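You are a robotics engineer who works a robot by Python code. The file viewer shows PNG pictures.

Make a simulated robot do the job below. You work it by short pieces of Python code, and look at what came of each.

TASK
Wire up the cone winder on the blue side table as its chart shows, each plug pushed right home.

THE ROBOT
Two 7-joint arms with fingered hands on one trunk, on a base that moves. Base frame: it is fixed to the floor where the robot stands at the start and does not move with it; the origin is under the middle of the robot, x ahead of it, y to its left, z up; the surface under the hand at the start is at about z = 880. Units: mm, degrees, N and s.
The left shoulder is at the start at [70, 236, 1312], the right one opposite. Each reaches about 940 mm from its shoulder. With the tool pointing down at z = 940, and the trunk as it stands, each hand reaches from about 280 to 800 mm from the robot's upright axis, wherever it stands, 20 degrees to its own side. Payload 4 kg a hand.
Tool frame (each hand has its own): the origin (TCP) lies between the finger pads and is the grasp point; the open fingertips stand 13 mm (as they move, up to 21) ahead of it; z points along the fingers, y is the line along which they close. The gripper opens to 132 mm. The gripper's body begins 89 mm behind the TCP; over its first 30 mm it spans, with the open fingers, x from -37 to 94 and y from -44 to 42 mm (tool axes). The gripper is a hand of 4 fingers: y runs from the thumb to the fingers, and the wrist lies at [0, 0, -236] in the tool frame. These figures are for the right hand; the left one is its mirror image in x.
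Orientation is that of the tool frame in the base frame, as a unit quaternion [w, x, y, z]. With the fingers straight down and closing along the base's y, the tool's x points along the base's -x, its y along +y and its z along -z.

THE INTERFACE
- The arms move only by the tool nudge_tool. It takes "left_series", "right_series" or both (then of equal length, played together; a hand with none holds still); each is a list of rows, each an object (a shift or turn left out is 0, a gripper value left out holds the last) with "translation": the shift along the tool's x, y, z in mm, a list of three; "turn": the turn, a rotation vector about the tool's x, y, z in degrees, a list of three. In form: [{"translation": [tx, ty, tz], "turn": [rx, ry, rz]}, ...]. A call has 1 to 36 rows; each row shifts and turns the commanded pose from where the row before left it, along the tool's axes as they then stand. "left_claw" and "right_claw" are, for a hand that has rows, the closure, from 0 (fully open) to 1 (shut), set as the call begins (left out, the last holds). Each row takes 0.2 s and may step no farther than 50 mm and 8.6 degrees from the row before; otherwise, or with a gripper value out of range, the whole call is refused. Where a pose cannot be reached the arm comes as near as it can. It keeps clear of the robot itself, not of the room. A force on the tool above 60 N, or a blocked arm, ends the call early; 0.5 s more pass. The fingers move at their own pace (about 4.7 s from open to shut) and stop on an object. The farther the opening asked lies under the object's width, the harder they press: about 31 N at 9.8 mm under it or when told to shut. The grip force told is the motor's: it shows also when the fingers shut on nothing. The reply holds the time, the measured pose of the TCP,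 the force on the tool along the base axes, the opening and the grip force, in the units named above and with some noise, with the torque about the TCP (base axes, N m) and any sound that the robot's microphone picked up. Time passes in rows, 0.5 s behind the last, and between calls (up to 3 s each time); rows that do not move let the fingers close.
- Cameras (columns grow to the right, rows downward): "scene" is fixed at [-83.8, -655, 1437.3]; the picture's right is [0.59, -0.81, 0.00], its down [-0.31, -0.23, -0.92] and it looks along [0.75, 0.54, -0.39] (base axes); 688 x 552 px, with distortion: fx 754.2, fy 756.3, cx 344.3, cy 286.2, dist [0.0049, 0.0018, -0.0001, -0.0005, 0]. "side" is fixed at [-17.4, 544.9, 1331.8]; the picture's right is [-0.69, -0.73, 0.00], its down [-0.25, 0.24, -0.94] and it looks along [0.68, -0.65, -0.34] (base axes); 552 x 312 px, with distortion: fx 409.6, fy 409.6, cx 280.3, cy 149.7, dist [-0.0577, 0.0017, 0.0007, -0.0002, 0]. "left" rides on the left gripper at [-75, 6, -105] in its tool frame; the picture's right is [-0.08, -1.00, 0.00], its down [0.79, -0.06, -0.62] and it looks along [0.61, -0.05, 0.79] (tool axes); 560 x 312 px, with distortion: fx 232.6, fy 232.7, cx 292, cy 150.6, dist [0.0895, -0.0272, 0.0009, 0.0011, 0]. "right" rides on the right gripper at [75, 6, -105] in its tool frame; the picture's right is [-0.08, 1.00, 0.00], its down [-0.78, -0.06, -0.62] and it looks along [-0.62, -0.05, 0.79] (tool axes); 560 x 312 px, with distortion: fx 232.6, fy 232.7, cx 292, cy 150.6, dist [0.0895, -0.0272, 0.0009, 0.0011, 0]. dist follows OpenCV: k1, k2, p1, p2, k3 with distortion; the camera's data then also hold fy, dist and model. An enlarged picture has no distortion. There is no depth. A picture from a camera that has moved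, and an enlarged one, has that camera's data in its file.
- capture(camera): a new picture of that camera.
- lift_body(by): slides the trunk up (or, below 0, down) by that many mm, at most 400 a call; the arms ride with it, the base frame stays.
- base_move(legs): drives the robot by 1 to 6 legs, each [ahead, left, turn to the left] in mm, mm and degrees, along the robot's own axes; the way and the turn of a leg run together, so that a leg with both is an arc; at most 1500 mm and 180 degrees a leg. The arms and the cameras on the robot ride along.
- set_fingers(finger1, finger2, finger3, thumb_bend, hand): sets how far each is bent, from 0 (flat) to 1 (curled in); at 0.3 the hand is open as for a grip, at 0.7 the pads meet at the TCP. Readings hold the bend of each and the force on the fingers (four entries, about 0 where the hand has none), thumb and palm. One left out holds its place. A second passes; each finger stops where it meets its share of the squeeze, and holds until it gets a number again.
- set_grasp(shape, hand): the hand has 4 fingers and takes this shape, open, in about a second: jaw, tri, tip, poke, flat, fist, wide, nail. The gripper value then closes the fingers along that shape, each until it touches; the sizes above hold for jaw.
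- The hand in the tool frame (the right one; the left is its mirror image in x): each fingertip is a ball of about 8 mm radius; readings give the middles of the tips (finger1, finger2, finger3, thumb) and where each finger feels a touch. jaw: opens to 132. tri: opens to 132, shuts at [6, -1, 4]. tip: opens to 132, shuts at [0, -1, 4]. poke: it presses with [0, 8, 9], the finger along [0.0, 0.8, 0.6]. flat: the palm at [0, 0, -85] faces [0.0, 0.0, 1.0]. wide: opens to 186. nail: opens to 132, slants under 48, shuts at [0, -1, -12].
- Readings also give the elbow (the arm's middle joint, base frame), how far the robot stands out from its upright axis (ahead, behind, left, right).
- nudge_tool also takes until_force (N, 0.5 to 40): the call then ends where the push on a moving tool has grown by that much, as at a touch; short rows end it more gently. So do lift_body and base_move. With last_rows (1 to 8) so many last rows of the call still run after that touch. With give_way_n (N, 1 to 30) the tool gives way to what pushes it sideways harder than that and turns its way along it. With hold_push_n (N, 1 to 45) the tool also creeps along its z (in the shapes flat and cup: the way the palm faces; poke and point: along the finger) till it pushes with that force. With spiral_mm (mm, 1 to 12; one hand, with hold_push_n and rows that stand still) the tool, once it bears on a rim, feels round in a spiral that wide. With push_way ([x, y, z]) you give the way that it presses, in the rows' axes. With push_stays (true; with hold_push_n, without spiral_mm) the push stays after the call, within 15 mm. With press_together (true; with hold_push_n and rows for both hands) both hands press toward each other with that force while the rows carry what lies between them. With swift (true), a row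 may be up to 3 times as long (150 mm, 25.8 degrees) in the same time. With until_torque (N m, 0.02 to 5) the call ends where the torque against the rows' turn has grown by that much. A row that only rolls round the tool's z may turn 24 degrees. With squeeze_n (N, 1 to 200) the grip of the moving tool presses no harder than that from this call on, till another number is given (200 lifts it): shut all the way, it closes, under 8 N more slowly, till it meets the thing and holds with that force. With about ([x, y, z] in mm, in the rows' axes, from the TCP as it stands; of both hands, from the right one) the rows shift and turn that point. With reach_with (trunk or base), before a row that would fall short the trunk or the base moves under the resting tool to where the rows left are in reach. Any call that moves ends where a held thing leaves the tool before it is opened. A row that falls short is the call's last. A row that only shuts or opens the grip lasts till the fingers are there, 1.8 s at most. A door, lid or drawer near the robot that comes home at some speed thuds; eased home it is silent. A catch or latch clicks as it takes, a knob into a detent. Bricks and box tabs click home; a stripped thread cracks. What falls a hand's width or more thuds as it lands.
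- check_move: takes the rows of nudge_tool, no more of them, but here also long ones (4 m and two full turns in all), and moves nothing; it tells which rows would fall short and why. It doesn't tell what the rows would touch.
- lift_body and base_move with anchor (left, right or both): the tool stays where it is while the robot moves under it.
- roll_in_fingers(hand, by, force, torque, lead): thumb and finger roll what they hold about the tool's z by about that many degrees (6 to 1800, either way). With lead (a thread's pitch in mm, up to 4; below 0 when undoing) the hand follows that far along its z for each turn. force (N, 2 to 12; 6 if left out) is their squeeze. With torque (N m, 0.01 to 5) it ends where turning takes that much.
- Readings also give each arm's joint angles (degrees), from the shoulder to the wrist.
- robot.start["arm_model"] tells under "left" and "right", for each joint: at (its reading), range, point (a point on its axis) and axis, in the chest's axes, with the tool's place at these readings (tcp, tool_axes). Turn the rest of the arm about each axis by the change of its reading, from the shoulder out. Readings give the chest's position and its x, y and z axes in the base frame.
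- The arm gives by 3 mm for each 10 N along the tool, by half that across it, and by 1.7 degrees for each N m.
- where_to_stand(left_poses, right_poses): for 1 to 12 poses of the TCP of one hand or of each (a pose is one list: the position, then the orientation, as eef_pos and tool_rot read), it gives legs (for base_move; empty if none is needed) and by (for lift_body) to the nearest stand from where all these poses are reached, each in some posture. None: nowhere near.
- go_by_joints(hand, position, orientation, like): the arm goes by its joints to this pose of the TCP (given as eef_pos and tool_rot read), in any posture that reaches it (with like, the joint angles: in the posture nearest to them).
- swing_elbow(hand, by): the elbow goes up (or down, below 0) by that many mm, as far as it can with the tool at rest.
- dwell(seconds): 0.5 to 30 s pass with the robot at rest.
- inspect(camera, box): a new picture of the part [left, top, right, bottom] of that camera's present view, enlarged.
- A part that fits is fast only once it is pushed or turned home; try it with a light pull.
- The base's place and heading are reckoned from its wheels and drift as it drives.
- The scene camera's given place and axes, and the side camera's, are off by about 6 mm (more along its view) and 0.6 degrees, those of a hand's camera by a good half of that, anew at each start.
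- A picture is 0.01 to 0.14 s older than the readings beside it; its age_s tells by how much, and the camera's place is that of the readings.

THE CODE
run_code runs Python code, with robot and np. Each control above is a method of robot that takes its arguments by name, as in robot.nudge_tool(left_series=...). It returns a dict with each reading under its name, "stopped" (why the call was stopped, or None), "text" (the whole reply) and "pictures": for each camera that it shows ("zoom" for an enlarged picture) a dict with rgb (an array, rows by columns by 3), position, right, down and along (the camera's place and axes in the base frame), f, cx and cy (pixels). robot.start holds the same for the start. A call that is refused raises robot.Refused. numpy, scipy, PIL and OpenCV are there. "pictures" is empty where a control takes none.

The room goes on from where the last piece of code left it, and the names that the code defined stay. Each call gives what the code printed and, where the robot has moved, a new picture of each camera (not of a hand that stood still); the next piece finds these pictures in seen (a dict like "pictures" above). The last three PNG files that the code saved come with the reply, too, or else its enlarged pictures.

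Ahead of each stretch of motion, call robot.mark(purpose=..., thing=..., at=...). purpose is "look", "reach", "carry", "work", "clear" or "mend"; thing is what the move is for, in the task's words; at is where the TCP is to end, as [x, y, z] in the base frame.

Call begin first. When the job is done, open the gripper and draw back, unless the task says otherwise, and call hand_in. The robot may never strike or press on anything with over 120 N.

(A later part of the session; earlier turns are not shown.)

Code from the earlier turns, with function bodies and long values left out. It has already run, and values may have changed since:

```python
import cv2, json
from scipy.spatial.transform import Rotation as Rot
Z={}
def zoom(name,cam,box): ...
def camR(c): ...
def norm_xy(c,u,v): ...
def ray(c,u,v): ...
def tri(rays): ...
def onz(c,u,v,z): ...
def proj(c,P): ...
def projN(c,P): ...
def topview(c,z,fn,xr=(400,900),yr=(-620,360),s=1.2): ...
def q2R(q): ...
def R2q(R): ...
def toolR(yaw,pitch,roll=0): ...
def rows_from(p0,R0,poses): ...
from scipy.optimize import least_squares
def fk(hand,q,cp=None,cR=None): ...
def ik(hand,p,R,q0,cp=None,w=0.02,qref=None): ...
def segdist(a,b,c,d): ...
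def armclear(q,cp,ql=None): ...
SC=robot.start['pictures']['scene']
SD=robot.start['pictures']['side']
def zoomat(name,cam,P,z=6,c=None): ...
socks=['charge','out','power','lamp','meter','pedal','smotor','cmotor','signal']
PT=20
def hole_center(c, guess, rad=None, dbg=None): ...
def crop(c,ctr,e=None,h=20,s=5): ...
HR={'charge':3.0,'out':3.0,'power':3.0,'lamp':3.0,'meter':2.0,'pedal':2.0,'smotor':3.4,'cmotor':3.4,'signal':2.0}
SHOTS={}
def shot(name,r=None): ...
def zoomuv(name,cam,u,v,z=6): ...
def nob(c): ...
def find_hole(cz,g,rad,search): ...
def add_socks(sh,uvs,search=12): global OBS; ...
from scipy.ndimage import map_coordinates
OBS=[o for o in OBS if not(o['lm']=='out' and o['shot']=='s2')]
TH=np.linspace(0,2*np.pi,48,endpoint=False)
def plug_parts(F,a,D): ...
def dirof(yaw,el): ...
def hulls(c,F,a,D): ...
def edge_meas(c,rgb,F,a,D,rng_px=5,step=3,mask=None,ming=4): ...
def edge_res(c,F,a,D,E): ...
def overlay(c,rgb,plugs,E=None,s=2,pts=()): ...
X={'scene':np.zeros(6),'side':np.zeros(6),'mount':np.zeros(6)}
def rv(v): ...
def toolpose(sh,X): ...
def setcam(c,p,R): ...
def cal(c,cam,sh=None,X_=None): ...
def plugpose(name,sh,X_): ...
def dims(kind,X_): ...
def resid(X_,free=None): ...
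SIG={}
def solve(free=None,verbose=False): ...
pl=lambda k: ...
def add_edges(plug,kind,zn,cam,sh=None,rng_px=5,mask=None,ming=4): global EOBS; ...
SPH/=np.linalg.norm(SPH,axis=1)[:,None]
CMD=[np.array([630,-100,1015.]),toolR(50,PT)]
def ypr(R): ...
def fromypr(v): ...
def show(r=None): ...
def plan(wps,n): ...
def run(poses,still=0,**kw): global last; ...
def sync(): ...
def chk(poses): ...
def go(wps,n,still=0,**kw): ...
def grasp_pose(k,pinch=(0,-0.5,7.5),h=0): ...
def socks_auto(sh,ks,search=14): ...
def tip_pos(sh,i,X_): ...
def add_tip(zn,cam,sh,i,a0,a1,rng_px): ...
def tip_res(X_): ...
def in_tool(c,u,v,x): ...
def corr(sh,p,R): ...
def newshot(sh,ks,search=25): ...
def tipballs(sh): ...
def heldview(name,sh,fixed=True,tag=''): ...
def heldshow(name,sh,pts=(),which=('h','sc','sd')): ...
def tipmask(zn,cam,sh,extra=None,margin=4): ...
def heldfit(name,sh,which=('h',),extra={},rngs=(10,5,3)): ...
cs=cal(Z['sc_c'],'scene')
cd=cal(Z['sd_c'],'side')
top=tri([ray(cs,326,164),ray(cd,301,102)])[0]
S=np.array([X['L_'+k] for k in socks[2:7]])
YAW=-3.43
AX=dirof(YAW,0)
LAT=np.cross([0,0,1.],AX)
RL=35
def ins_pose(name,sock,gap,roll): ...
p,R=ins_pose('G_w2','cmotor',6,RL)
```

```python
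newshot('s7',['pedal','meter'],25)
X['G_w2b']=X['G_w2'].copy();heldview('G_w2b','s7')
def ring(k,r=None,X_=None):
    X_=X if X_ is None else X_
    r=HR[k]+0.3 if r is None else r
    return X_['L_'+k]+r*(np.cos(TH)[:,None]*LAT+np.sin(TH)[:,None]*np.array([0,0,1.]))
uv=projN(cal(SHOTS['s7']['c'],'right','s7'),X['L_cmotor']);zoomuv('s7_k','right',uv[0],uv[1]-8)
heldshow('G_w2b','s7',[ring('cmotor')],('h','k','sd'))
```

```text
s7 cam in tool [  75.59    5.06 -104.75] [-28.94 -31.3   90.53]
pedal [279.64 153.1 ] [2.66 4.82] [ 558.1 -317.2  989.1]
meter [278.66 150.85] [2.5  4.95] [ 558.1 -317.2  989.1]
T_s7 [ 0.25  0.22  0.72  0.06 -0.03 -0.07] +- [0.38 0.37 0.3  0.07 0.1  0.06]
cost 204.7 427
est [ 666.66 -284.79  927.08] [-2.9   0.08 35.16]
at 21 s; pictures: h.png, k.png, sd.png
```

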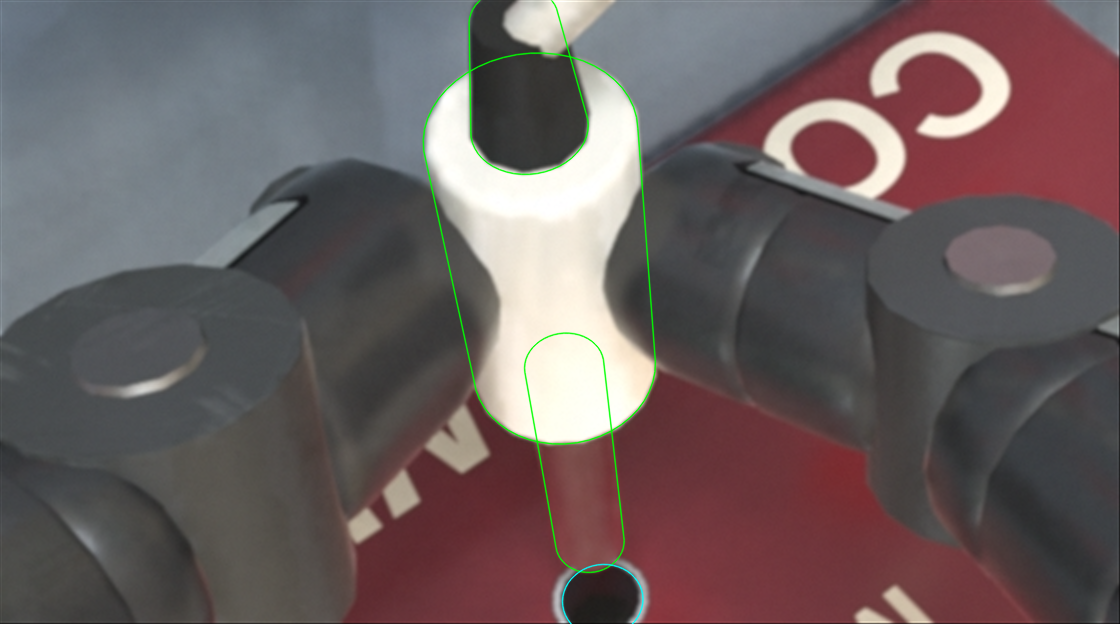

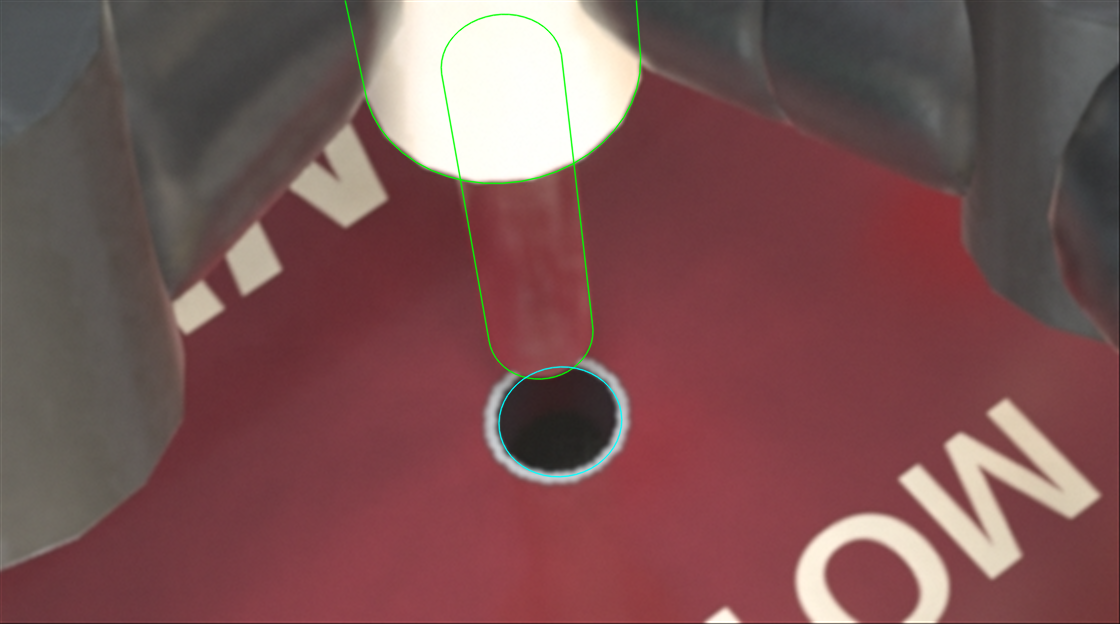

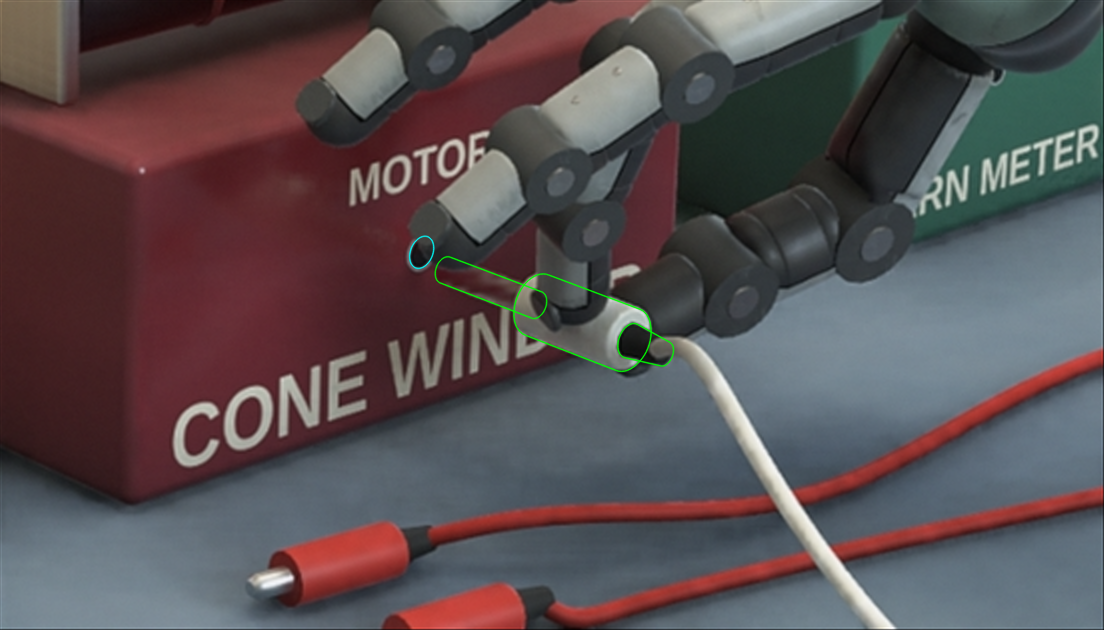

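```python
def add_lm(k,zn,sh,uv,sig=0.7):
    global OBS
    OBS=[o for o in OBS if not(o['lm']==k and o['shot']==sh)]
    OBS.append(dict(lm=k,cam='right',c=nob(Z[zn]),uv=np.array(uv,float),shot=sh,sig=sig));solve(['T_'+sh],verbose=True)
def offs(name,sh,sock):
    F,a=plugpose(name,sh,X);t=F+a*dims(name[2],X)['Lp']-X['L_'+sock];f=F-X['L_'+sock]
    print('tip (along,left,up)',np.array([t@AX,t@LAT,t[2]]),'shoulder',np.array([f@AX,f@LAT,f[2]]),'ang',np.degrees([a@LAT,a[2]]))
add_lm('cmotor','s7_k','s7',(278.2,210.5));offs('G_w2','s7','cmotor')
def ins_cmd(name,sh,sock,gap,roll=None): return corr(sh,*ins_pose(name,sock,gap,RL if roll is None else roll))
robot.mark(purpose='work',thing='white plug into CONE WINDER MOTOR',at=[float(v) for v in ins_cmd('G_w2','s7','cmotor',-29.5)[0]])
P=[ins_cmd('G_w2','s7','cmotor',g) for g in [5,3.5,2,0.8,-0.4,-1.6,-3,-5,-8,-11,-14,-17,-20]]
run(P,until_force=4)
```

```text
T_s7 [ 0.4   0.4   0.76  0.04 -0.03 -0.06] +- [0.3  0.1  0.17 0.03 0.1  0.06]
cost 205.1 429
tip (along,left,up) [-6.93  0.73 -1.66] shoulder [-36.26   0.67  -1.42] ang [ 0.13 -0.46]
t 24.4 stopped stopped in row 12 (right hand): the force on the tool changed by as much as was asked; the commanded pose now lies on the row's line, as far along as the tool got pos [ 685.4 -286.6  929.1] ypr [-2.77  0.78 35.11] err [-8.98  0.87 -0.57] [ 0.37 -0.23  0.25]
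right_ft_force: [0.2, 0.4, -0.3] | right_moment: [-0.02, 0.02, 0.0] | right_width: 7.8 | right_finger_force: 20.3 | right_bend: [0.27, 0.69, 0.26, 0.67] | right_finger forces: [0.0, 15.8, 0.1, 0.1, 15.0, 0.0] | right_fingertips: [[22.5, 76.7, 4.2], [0.8, 10.1, 4.7], [-23.2, 77.8, 3.8], [0.3, -13.8, 3.0]] | right_touch: [-, [1.0, 4.8, 6.0], -, [1.0, -6.7, 5.9]] | right_joint angles: [47.9, 86.8, -70.7, 86.9, -33.3, 21.9, 32.4] | right joints allow a turn about the tool's z of: [140.0, -200.0] | chest position: [16.8, 47.0, 1310.7] | stopped in row 12 (right hand): the force on the tool changed by as much as was asked; the commanded pose now lies on the row's line, as far along as the tool got
at 24 s; pictures: scene, right, side
```

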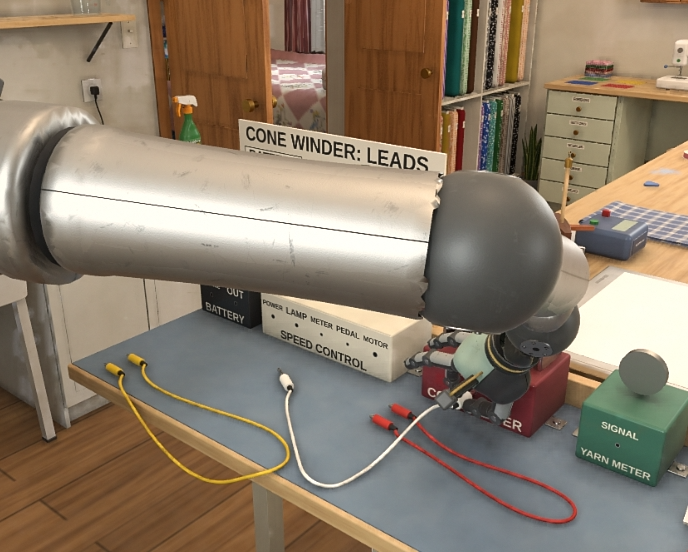

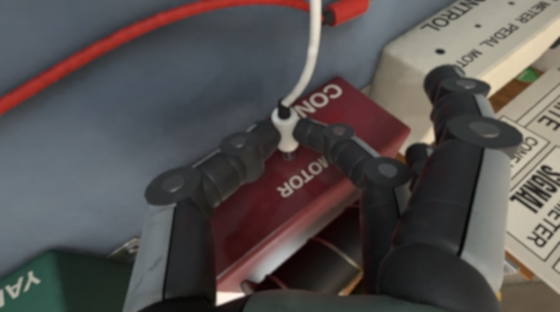

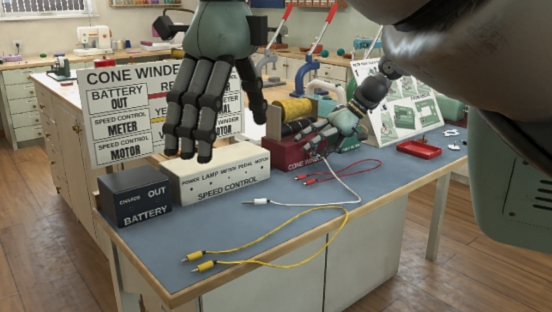

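```python
def ring_fit(cz,sh,k,mask=None,rng_px=8,name=None):
    # shift of the bright ring against its prediction, from the radial brightness peak
    c=cal(cz,'right',sh);g=cv2.GaussianBlur(cz['rgb'].astype(np.float32).mean(2),(0,0),0.8)
    ctr=projN(c,X['L_'+k]);U=projN(c,ring(k))-ctr;sft=np.zeros(2)
    Hs=hulls(c,*plugpose(name,sh,X),dims(name[2],X)) if name else []
    for it in range(3):
        A=[];b=[];pts=[]
        for i,u in enumerate(U):
            t=U[(i+1)%len(U)]-U[i-1];n=np.array([t[1],-t[0]]);n/=np.linalg.norm(n)*np.sign(n@u);p=ctr+sft+u
            if any(cv2.pointPolygonTest(h,(float(p[0]),float(p[1])),True)>-4 for h in Hs):continue
            rr=np.arange(-rng_px,rng_px,0.1);v=map_coordinates(g,[p[1]+rr*n[1],p[0]+rr*n[0]],order=3,prefilter=False);dv=np.gradient(v)
            j=np.argmax(dv>0.5*dv.max())
            while j+1<len(dv) and dv[j+1]>=dv[j]: j+=1
            A.append([*n,1]);b.append(rr[j])
        A=np.array(A);b=np.array(b);s=least_squares(lambda x:np.r_[A@x-b,x[2]*0.5],np.zeros(3),loss='cauchy').x;sft+=s[:2]
    print('ring shift',sft,'dr',s[2],'n',len(b));return ctr+sft
newshot('s8',['pedal','meter'],25)
X['G_w2b']=X['G_w2'].copy();heldview('G_w2b','s8')
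offs('G_w2b','s8','cmotor')
heldshow('G_w2b','s8',[ring('cmotor')],('h','sd'))
```

```text
s8 cam in tool [  75.34    5.68 -104.93] [-28.83 -31.39  90.52]
pedal [286.5 143.7] [2.54 4.89] [ 576.2 -318.6  990.5]
meter [283.3   27.56] [2.35 5.04] [ 576.2 -318.6  990.5]
T_s8 [ 0.86 -0.3   0.48  0.02 -0.02 -0.16] +- [0.36 0.38 0.3  0.06 0.1  0.06]
cost 212.3 439
est [ 686.04 -287.01  929.22] [-3.    0.78 35.06]
tip (along,left,up) [12.53 -0.62  1.03] shoulder [-16.8   -0.63   0.91] ang [0.01 0.23]
at 24 s; pictures: holes.png, h.png, sd.png
```

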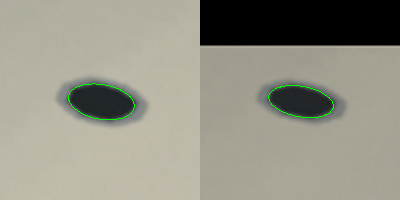

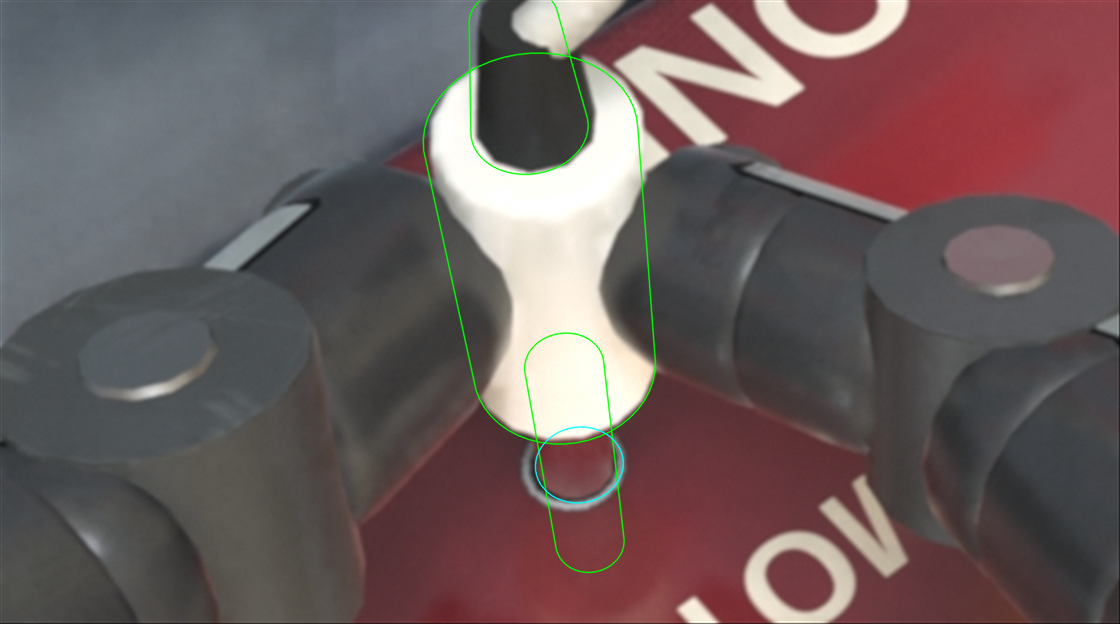

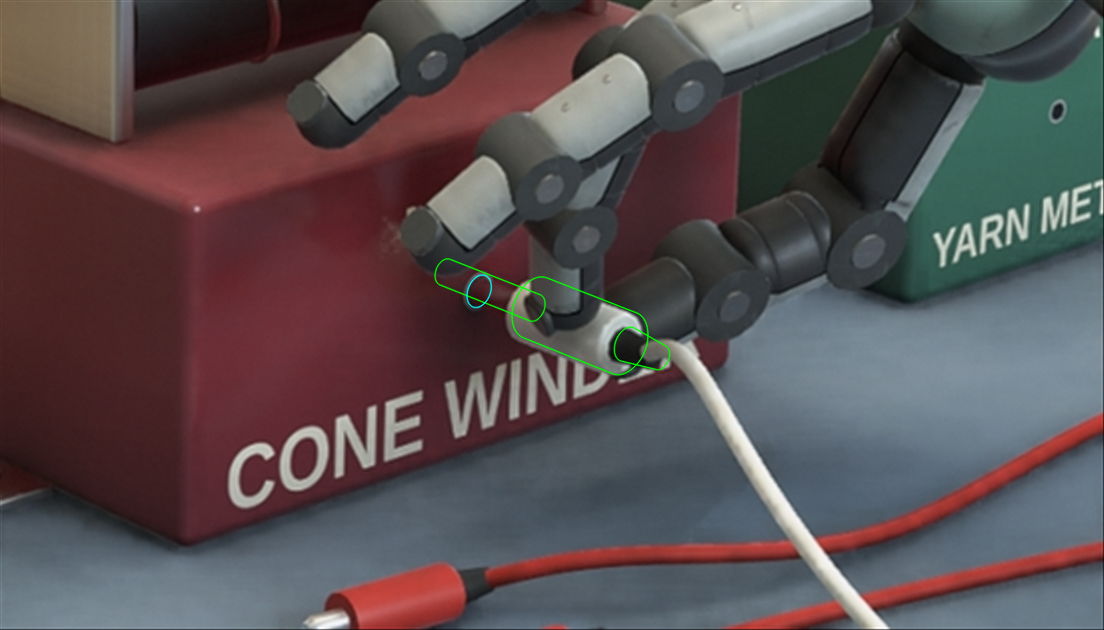

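```python
P=[(CMD[0]+AX*s+[0,0,-0.3],CMD[1]) for s in [1.5,3.5,5.5,7.5,9.5,11.5,13.2,14.7,16,17,18,19,20]]
run(P,still=2,until_force=22)
```

```text
t 27.5 stopped None pos [ 702.4 -290.8  931.1] ypr [-2.72  0.54 34.97] err [-2.96 -3.    2.3 ] [ 0.06 -0.24 -0.14]
right_ft_force: [-7.2, -4.1, 7.8] | right_mean force: [-6.93, -4.05, 6.51] | right_moment: [0.0, 0.05, 0.03] | right_width: 6.6 | right_finger_force: 4.7 | right_bend: [0.09, 0.71, 0.09, 0.68] | right_finger forces: [0.0, 4.7, 0.0, 0.0, 7.1, 0.0] | right_fingertips: [[23.0, 94.8, -6.6], [-0.4, 6.3, 3.4], [-22.9, 93.9, -4.5], [0.7, -10.5, 2.6]] | right_touch: [-, [2.1, 3.4, 9.9], -, [1.3, -5.1, 6.7]] | right_joint angles: [49.6, 83.8, -69.7, 82.1, -37.0, 22.8, 30.2] | right joints allow a turn about the tool's z of: [140.0, -200.0] | chest position: [15.6, 48.1, 1312.5]
at 28 s; pictures: scene, right, side
```

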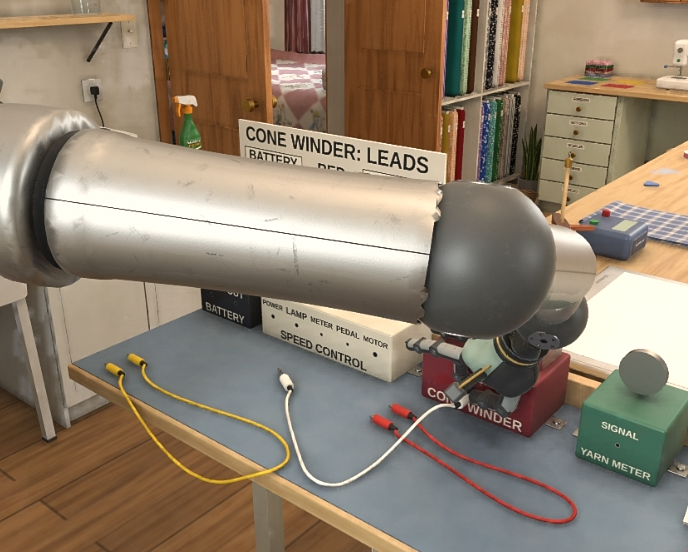

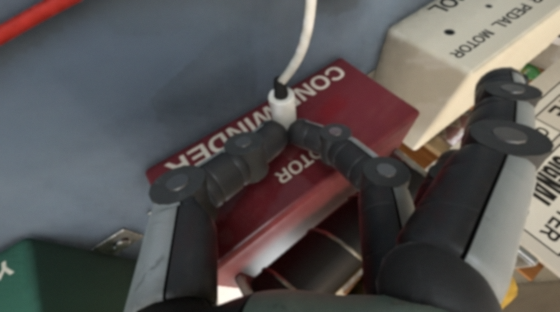

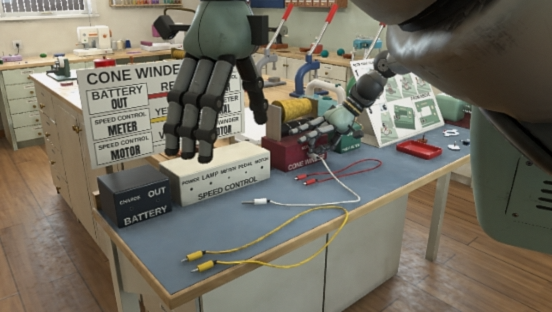

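```python
newshot('s9',[],25)
zoomuv('s9_h','right',285,115,3.9)
def zfix(tag,P):
    zoomat(tag+'_sc','scene',P,c=dict(cal(SC,'scene'),rgb=SC['rgb']));zoomat(tag+'_sd','side',P,c=dict(cal(SD,'side'),rgb=SD['rgb']))
zfix('s9',X['L_cmotor']-AX*20)
X['H_w2']=np.r_[X['L_cmotor'],YAW,0]
heldshow('H_w2','s9',[ring('cmotor')])
```

```text
s9 cam in tool [  75.92    7.47 -104.42] [-29.01 -31.34  90.55]
est [ 702.09 -290.14  930.99] [-2.79  0.57 34.96]
at 28 s; pictures: h.png, sc.png, sd.png
```

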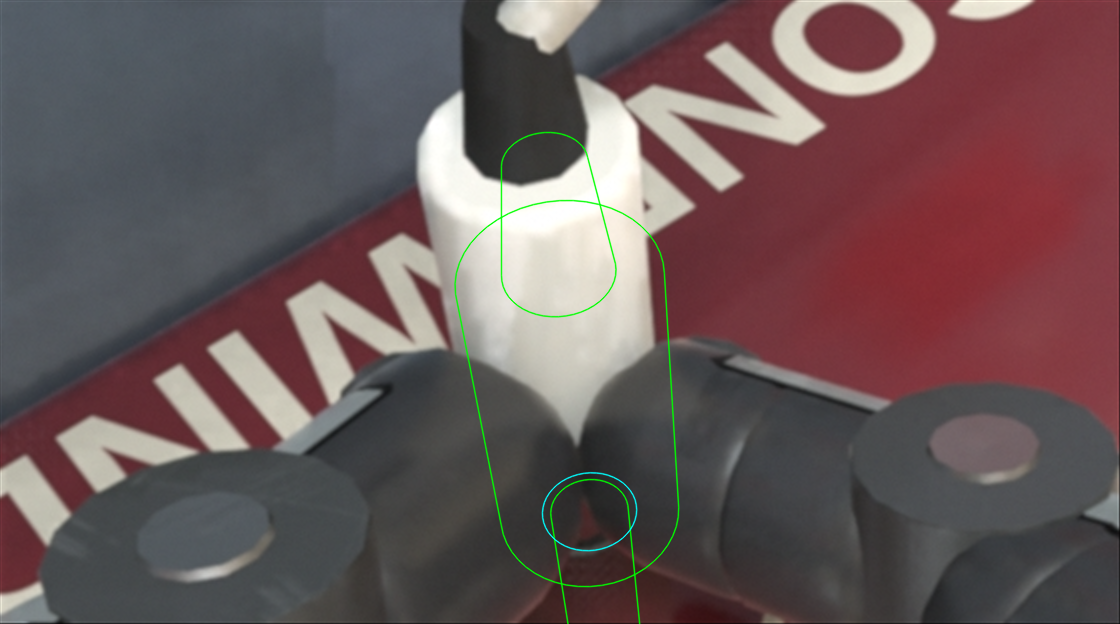

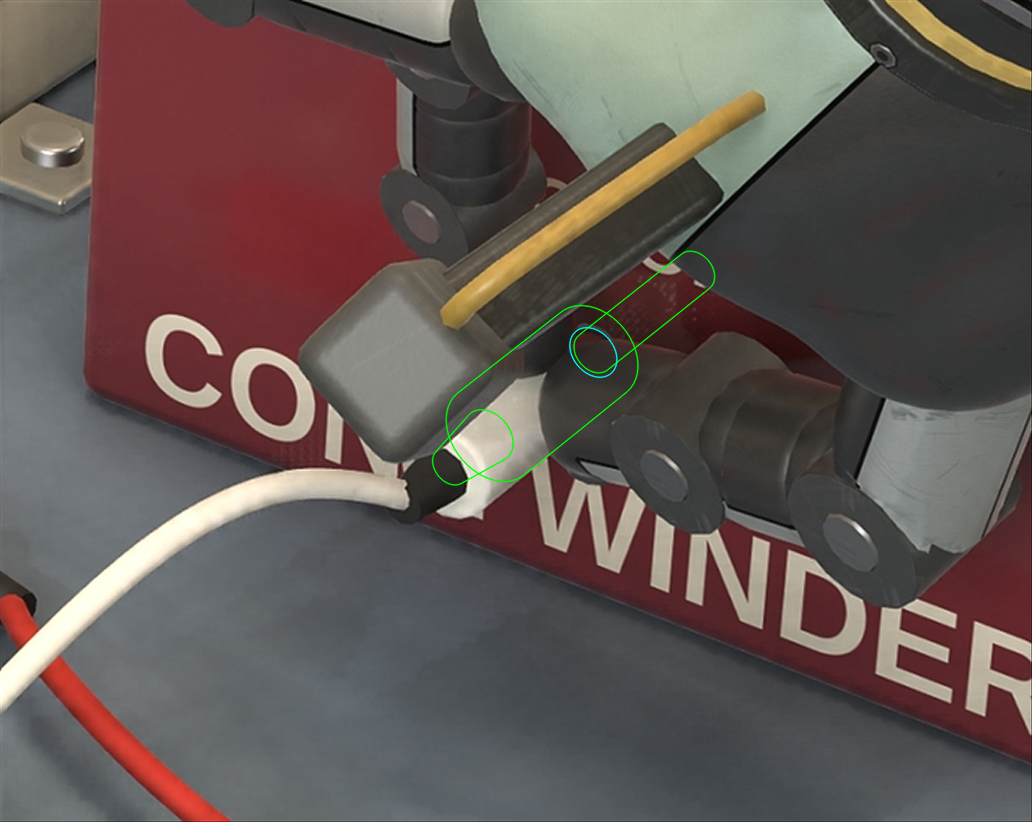

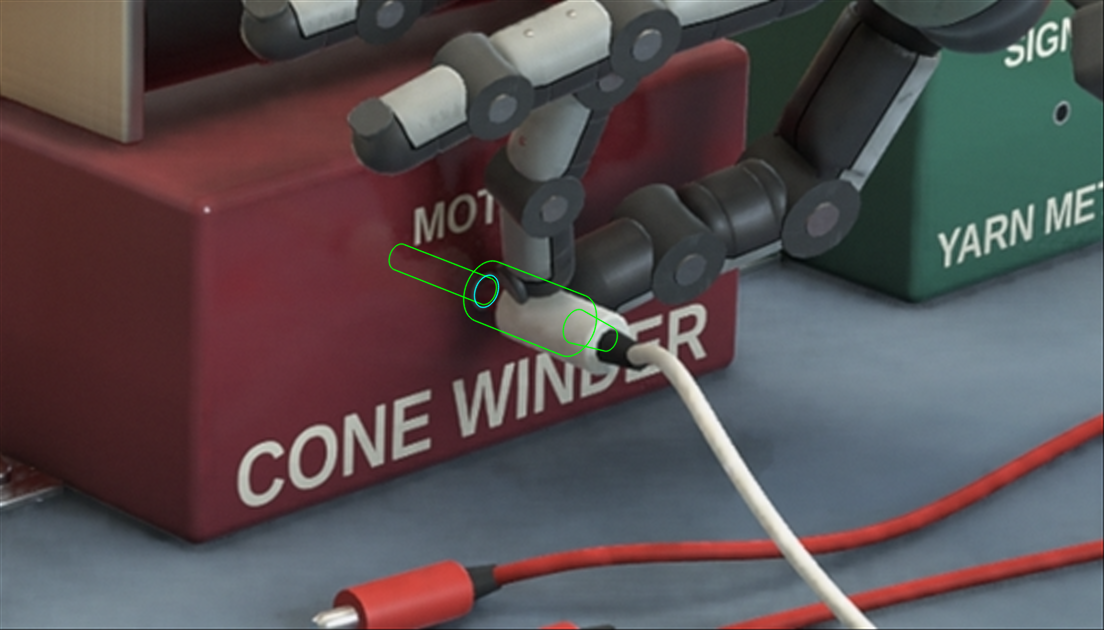

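```python
X['H_w2']=np.r_[X['L_cmotor']-AX*11+[0,0,-1],YAW,2]
heldfit('H_w2','s9',('h','sc','sd'),{w:(lambda q,j:j==0) for w in ('h','sc','sd')},rngs=(16,10,5,3))
offs('H_w2','s9','cmotor')
out=-(X['H_w2'][:3]-X['L_cmotor'])@AX
def axis_pose(sock,back,roll=None,pinch=(0,-1.5,3.0)):
    R=fromypr([YAW,0,RL if roll is None else roll]);return X['L_'+sock]-AX*back-R@np.array(pinch),R
assert 8<out<14
p,R=axis_pose('cmotor',out+20);print(p)
robot.mark(purpose='mend',thing='white plug',at=[float(v) for v in p])
P=[(CMD[0].copy(),CMD[1])]*2+plan([(CMD[0]-AX*9,R),(p,R)],6)
run(P,right_claw=0.84)
```

```text
cost 316.3 651
cost 279.3 629
cost 239.7 604
cost 235.5 604
H_w2 [ 711.77 -284.21  917.83   -2.6    -0.11] +- [0.23 0.22 0.47 0.48 0.93] tip [ 741.08 -285.54  917.78]
tip (along,left,up) [18.45  0.49 -1.56] shoulder [-10.88   0.07  -1.5 ] ang [ 0.83 -0.11]
[ 690.76 -283.41  922.5 ]
t 32.0 stopped None pos [ 690.3 -282.9  923.6] ypr [-3.85  0.19 34.83] err [-0.46  0.51  1.1 ] [-0.42  0.19 -0.17]
right_ft_force: [0.8, 0.8, -0.2] | right_moment: [0.05, -0.01, -0.01] | right_width: 20.3 | right_finger_force: 0.2 | right_bend: [0.02, 0.64, 0.02, 0.64] | right_finger forces: [0.1, 0.0, 0.1, 0.0, 0.0, 0.0] | right_fingertips: [[22.8, 102.3, -11.8], [-0.3, 17.2, 4.4], [-23.1, 101.7, -10.0], [0.2, -20.5, 4.4]] | right_joint angles: [47.4, 85.6, -70.1, 86.2, -33.8, 20.9, 33.1] | right joints allow a turn about the tool's z of: [140.0, -200.0] | chest position: [17.9, 47.6, 1312.6]
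at 32 s; pictures: scene, right, side
```

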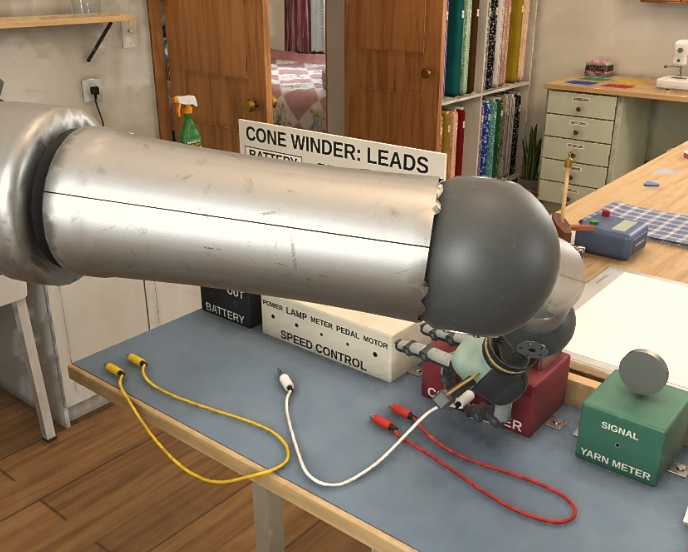

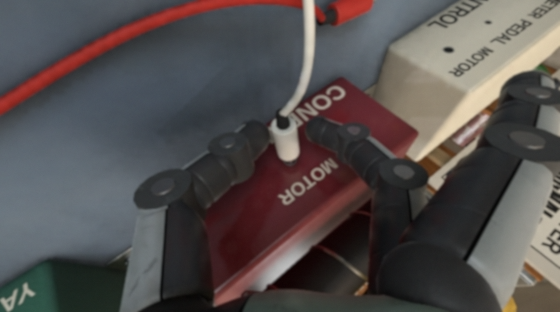

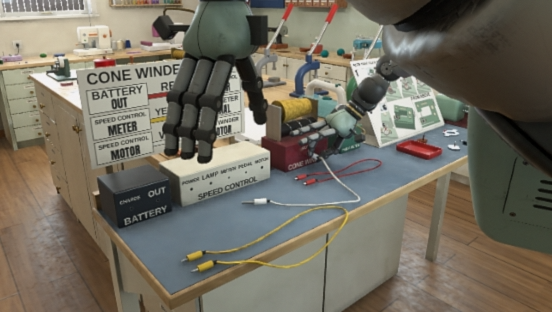

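```python
newshot('s10',['pedal'],25)
def to_held(name,sh,F,a):
    p,R=toolpose(sh,X);B=R@toolR(0,PT).T;f=B.T@(F-p);d=B.T@a
    X[name]=np.r_[f,np.degrees(np.arctan2(d[1],d[0])),np.degrees(np.arcsin(d[2]))]
def pinch_info(name):
    v=X[name];T=toolR(0,PT);F=T.T@v[:3];a=T.T@dirof(v[3],v[4]);s=F[0]/a[0]
    print('axis crosses the finger plane at tool',F-a*s,'behind the shoulder by',round(s,1));return F-a*s,s
to_held('G_w2c','s10',X['L_cmotor']-AX*out,AX);heldview('G_w2c','s10')
nopin={w:(lambda q,j:j==0) for w in ('h','sc','sd')}
heldfit('G_w2c','s10',('h','sc','sd'),nopin,rngs=(12,6,3));offs('G_w2c','s10','cmotor');pinch_info('G_w2c')
heldshow('G_w2c','s10',[ring('cmotor')]+tipballs('s10'),('h','sd'))
```

```text
s10 cam in tool [  74.45    4.16 -106.01] [-28.98 -31.2   90.58]
pedal [279.5  146.05] [2.53 4.95] [ 581.5 -314.6  986.5]
T_s10 [ 0.03  0.06  0.27  0.04 -0.01 -0.  ] +- [0.36 0.44 0.32 0.08 0.1  0.08]
cost 212.8 453
est [ 690.24 -283.68  923.65] [-3.88  0.19 34.89]
cost 271.3 714
cost 254.2 716
cost 240.9 704
G_w2c [20.68 -2.18 -3.82  0.51 -0.46] +- [0.31 0.04 0.21 0.13 0.37] tip [50.01 -1.91 -4.06]
tip (along,left,up) [17.62 -0.34  0.06] shoulder [-11.72  -0.46   0.  ] ang [0.23 0.1 ]
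axis crosses the finger plane at tool [ 0.   -2.35  3.9 ] behind the shoulder by 19.3
at 32 s; pictures: holes.png, h.png, sd.png
```

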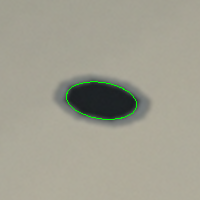

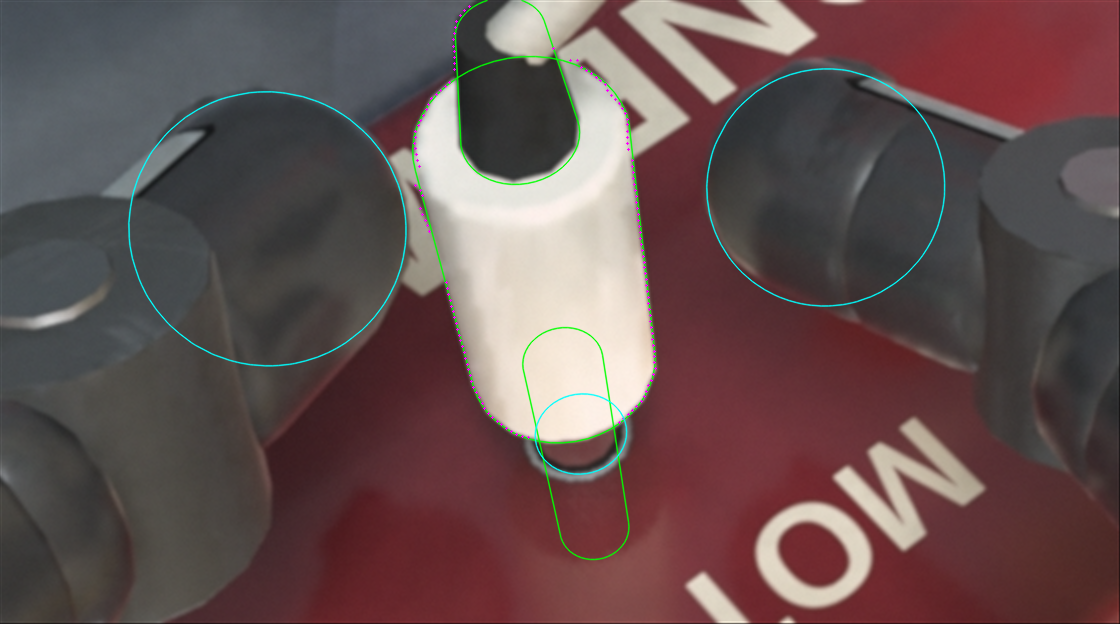

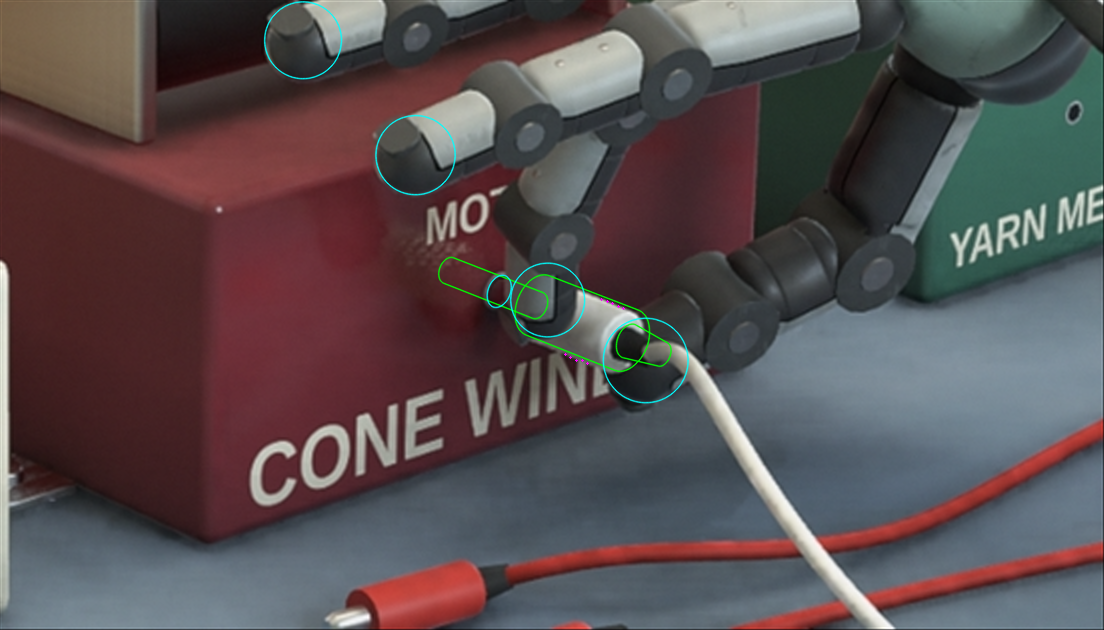

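```python
def deeper(): return -(CMD[1]@toolR(0,PT).T)[:,2]
run([(CMD[0]+deeper()*1.2,CMD[1])],still=6,right_claw=1.0,squeeze_n=200)
```

```text
t 34.6 stopped None pos [ 691.4 -283.   919.7] ypr [-3.78 -0.03 34.83] err [ 0.6  -0.28 -1.82] [-0.35 -0.03 -0.17]
right_ft_force: [2.1, -1.3, -2.3] | right_mean force: [0.44, -0.07, -0.22] | right_moment: [-0.01, 0.01, 0.01] | right_width: 10.7 | right_finger_force: 31.4 | right_bend: [0.25, 0.69, 0.26, 0.67] | right_finger forces: [0.0, 25.2, 0.0, 0.0, 28.1, 0.0] | right_fingertips: [[22.5, 78.6, 4.0], [0.0, 11.2, 4.3], [-23.4, 77.8, 3.8], [0.2, -13.3, 1.8]] | right_touch: [-, [-1.5, 6.0, 1.8], -, [-0.7, -6.8, 1.2]] | right_joint angles: [47.3, 85.4, -70.1, 86.1, -33.9, 20.8, 33.1] | right joints allow a turn about the tool's z of: [140.0, -200.0] | chest position: [18.3, 48.6, 1312.6]
at 35 s; pictures: scene, right, side
```

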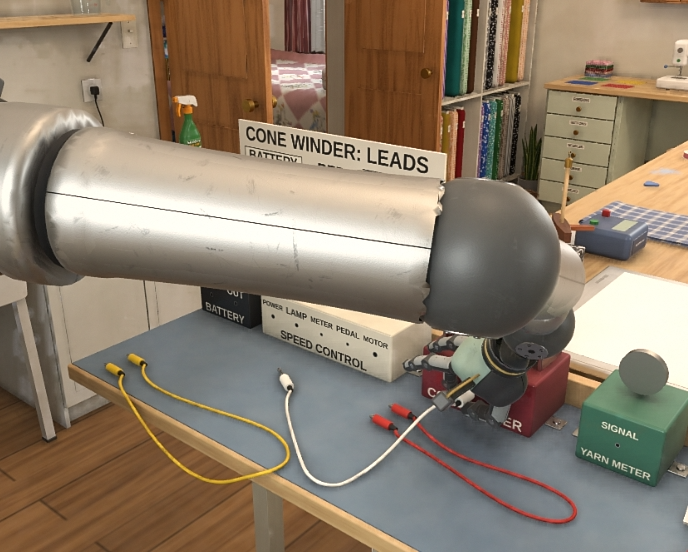

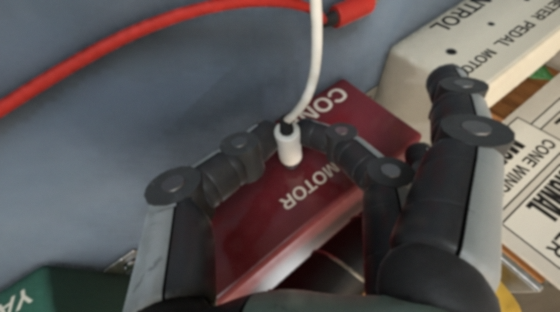

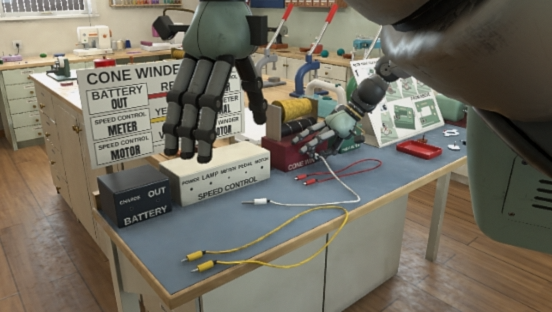

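```python
robot.mark(purpose='work',thing='white plug into CONE WINDER MOTOR',at=[float(v) for v in CMD[0]+AX*12])
P=[(CMD[0]+AX*s,CMD[1]) for s in [1,2.5,4,5.5,7,8.5,10,11.3,12.5,13.5,14.5,15.3]]
run(P,still=3,until_force=30)
newshot('s11',['pedal'],25)
to_held('G_w2d','s11',X['L_cmotor'],AX);heldview('G_w2d','s11');heldshow('G_w2d','s11',[],('h','sd'))
```

```text
t 37.9 stopped None pos [ 698.  -282.1  920.2] ypr [-3.46 -0.68 34.76] err [-8.07  1.54 -1.32] [-0.03 -0.68 -0.24]
right_ft_force: [-14.0, 0.5, -1.5] | right_mean force: [-14.15, 0.41, -2.37] | right_moment: [-0.02, 0.04, 0.02] | right_width: 10.7 | right_finger_force: 31.0 | right_bend: [0.25, 0.69, 0.26, 0.67] | right_finger forces: [0.1, 26.6, 0.0, 0.0, 29.6, 0.0] | right_fingertips: [[22.5, 78.6, 4.0], [0.0, 11.2, 4.3], [-23.4, 77.8, 3.8], [0.2, -13.3, 1.8]] | right_touch: [-, [-1.2, 6.0, 2.0], -, [-0.6, -7.0, 1.1]] | right_joint angles: [48.5, 83.2, -69.5, 82.8, -36.8, 21.5, 31.6] | right joints allow a turn about the tool's z of: [140.0, -200.0] | chest position: [17.2, 49.1, 1311.1]
s11 cam in tool [  74.27    5.79 -106.12] [-29.02 -31.3   90.6 ]
pedal [287.89 110.72] [2.44 5.04] [ 590.6 -313.3  985.8]
T_s11 [ 0.45 -0.26  0.04  0.01 -0.   -0.07] +- [0.36 0.45 0.32 0.08 0.1  0.08]
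cost 214.5 461
est [ 698.47 -282.75  920.45] [-3.61 -0.66 34.78]
at 38 s; pictures: scene, right, side, holes.png, h.png, sd.png
```

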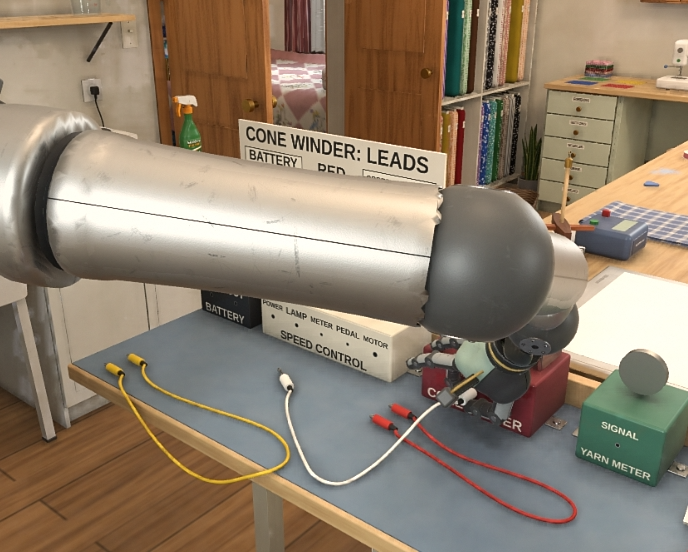

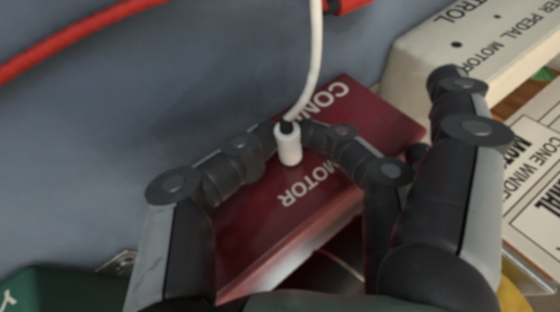

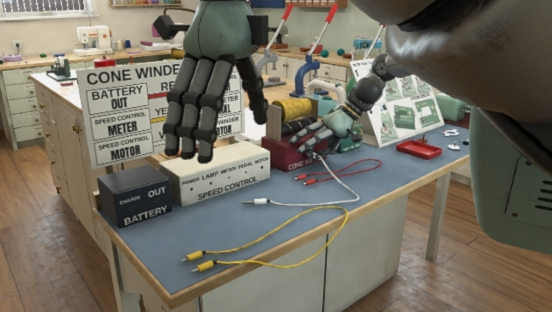

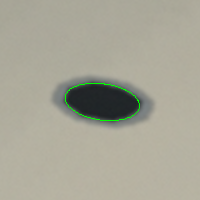

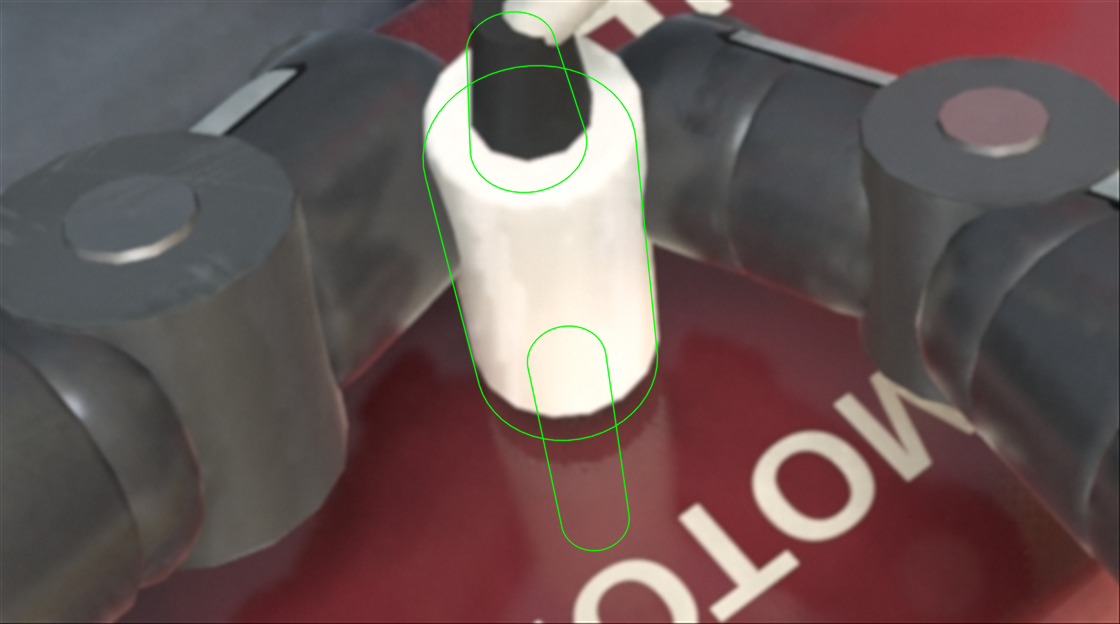

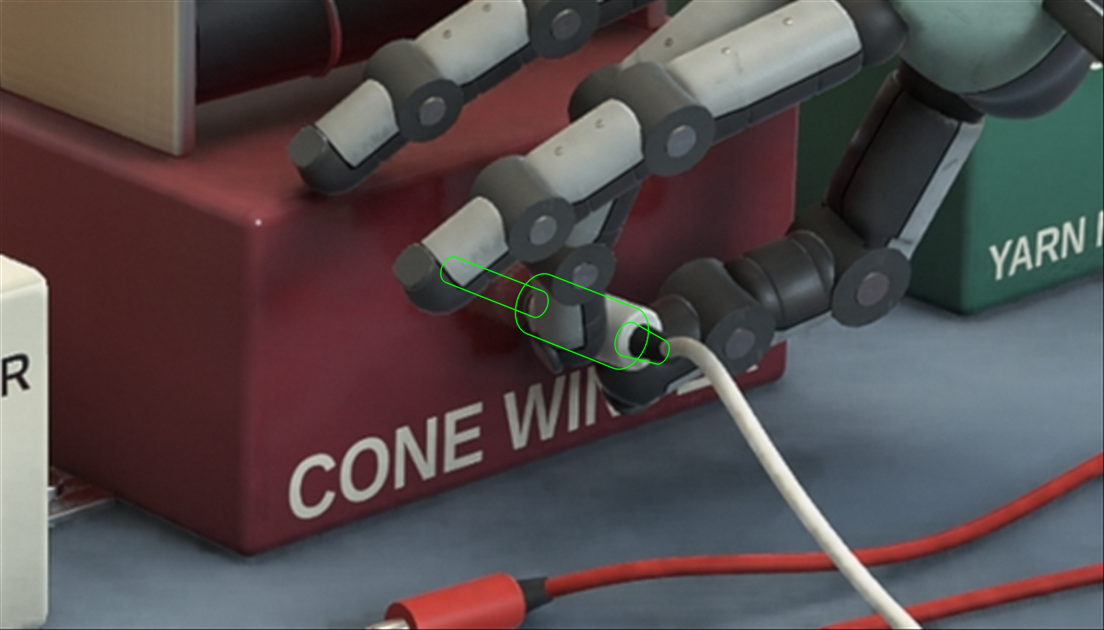

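```python
P=[(CMD[0]+AX*s+[0,0,0.08*s],CMD[1]) for s in [1.2,2.6,4,5.4,6.8,8]]
run(P,still=3,until_force=18)
newshot('s12',['pedal'],25)
to_held('G_w2e','s12',X['L_cmotor'],AX);heldview('G_w2e','s12');heldshow('G_w2e','s12',[],('h','sd'))
```

```text
t 39.9 stopped None pos [ 703.7 -285.2  919.7] ypr [-3.46 -0.68 34.76] err [-10.36  -1.08  -2.46] [-0.03 -0.68 -0.24]
right_ft_force: [-18.2, 0.4, -0.6] | right_mean force: [-18.35, 0.91, 0.23] | right_moment: [0.0, 0.02, -0.02] | right_width: 10.8 | right_finger_force: 31.3 | right_bend: [0.25, 0.69, 0.26, 0.67] | right_finger forces: [0.1, 26.8, 0.0, 0.1, 29.4, 0.0] | right_fingertips: [[22.5, 78.6, 4.0], [0.0, 11.2, 4.3], [-23.4, 77.8, 3.8], [0.2, -13.3, 1.8]] | right_touch: [-, [-1.2, 5.7, 2.1], -, [-0.4, -7.3, 1.2]] | right_joint angles: [49.2, 82.0, -69.2, 80.9, -38.2, 22.0, 30.7] | right joints allow a turn about the tool's z of: [140.0, -200.0] | chest position: [14.4, 47.6, 1311.4] | heard: snap
s12 cam in tool [  74.84    7.62 -105.23] [-28.81 -31.21  90.76]
pedal [268.22  73.83] [2.38 5.04] [ 596.2 -314.3  985.5]
T_s12 [-0.49  0.42  0.52  0.08 -0.01  0.08] +- [0.35 0.45 0.32 0.08 0.1  0.08]
cost 218.5 469
est [ 703.14 -284.32  920.43] [-3.45 -0.77 34.87]
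at 40 s; pictures: scene, right, side, holes.png, h.png, sd.png
```

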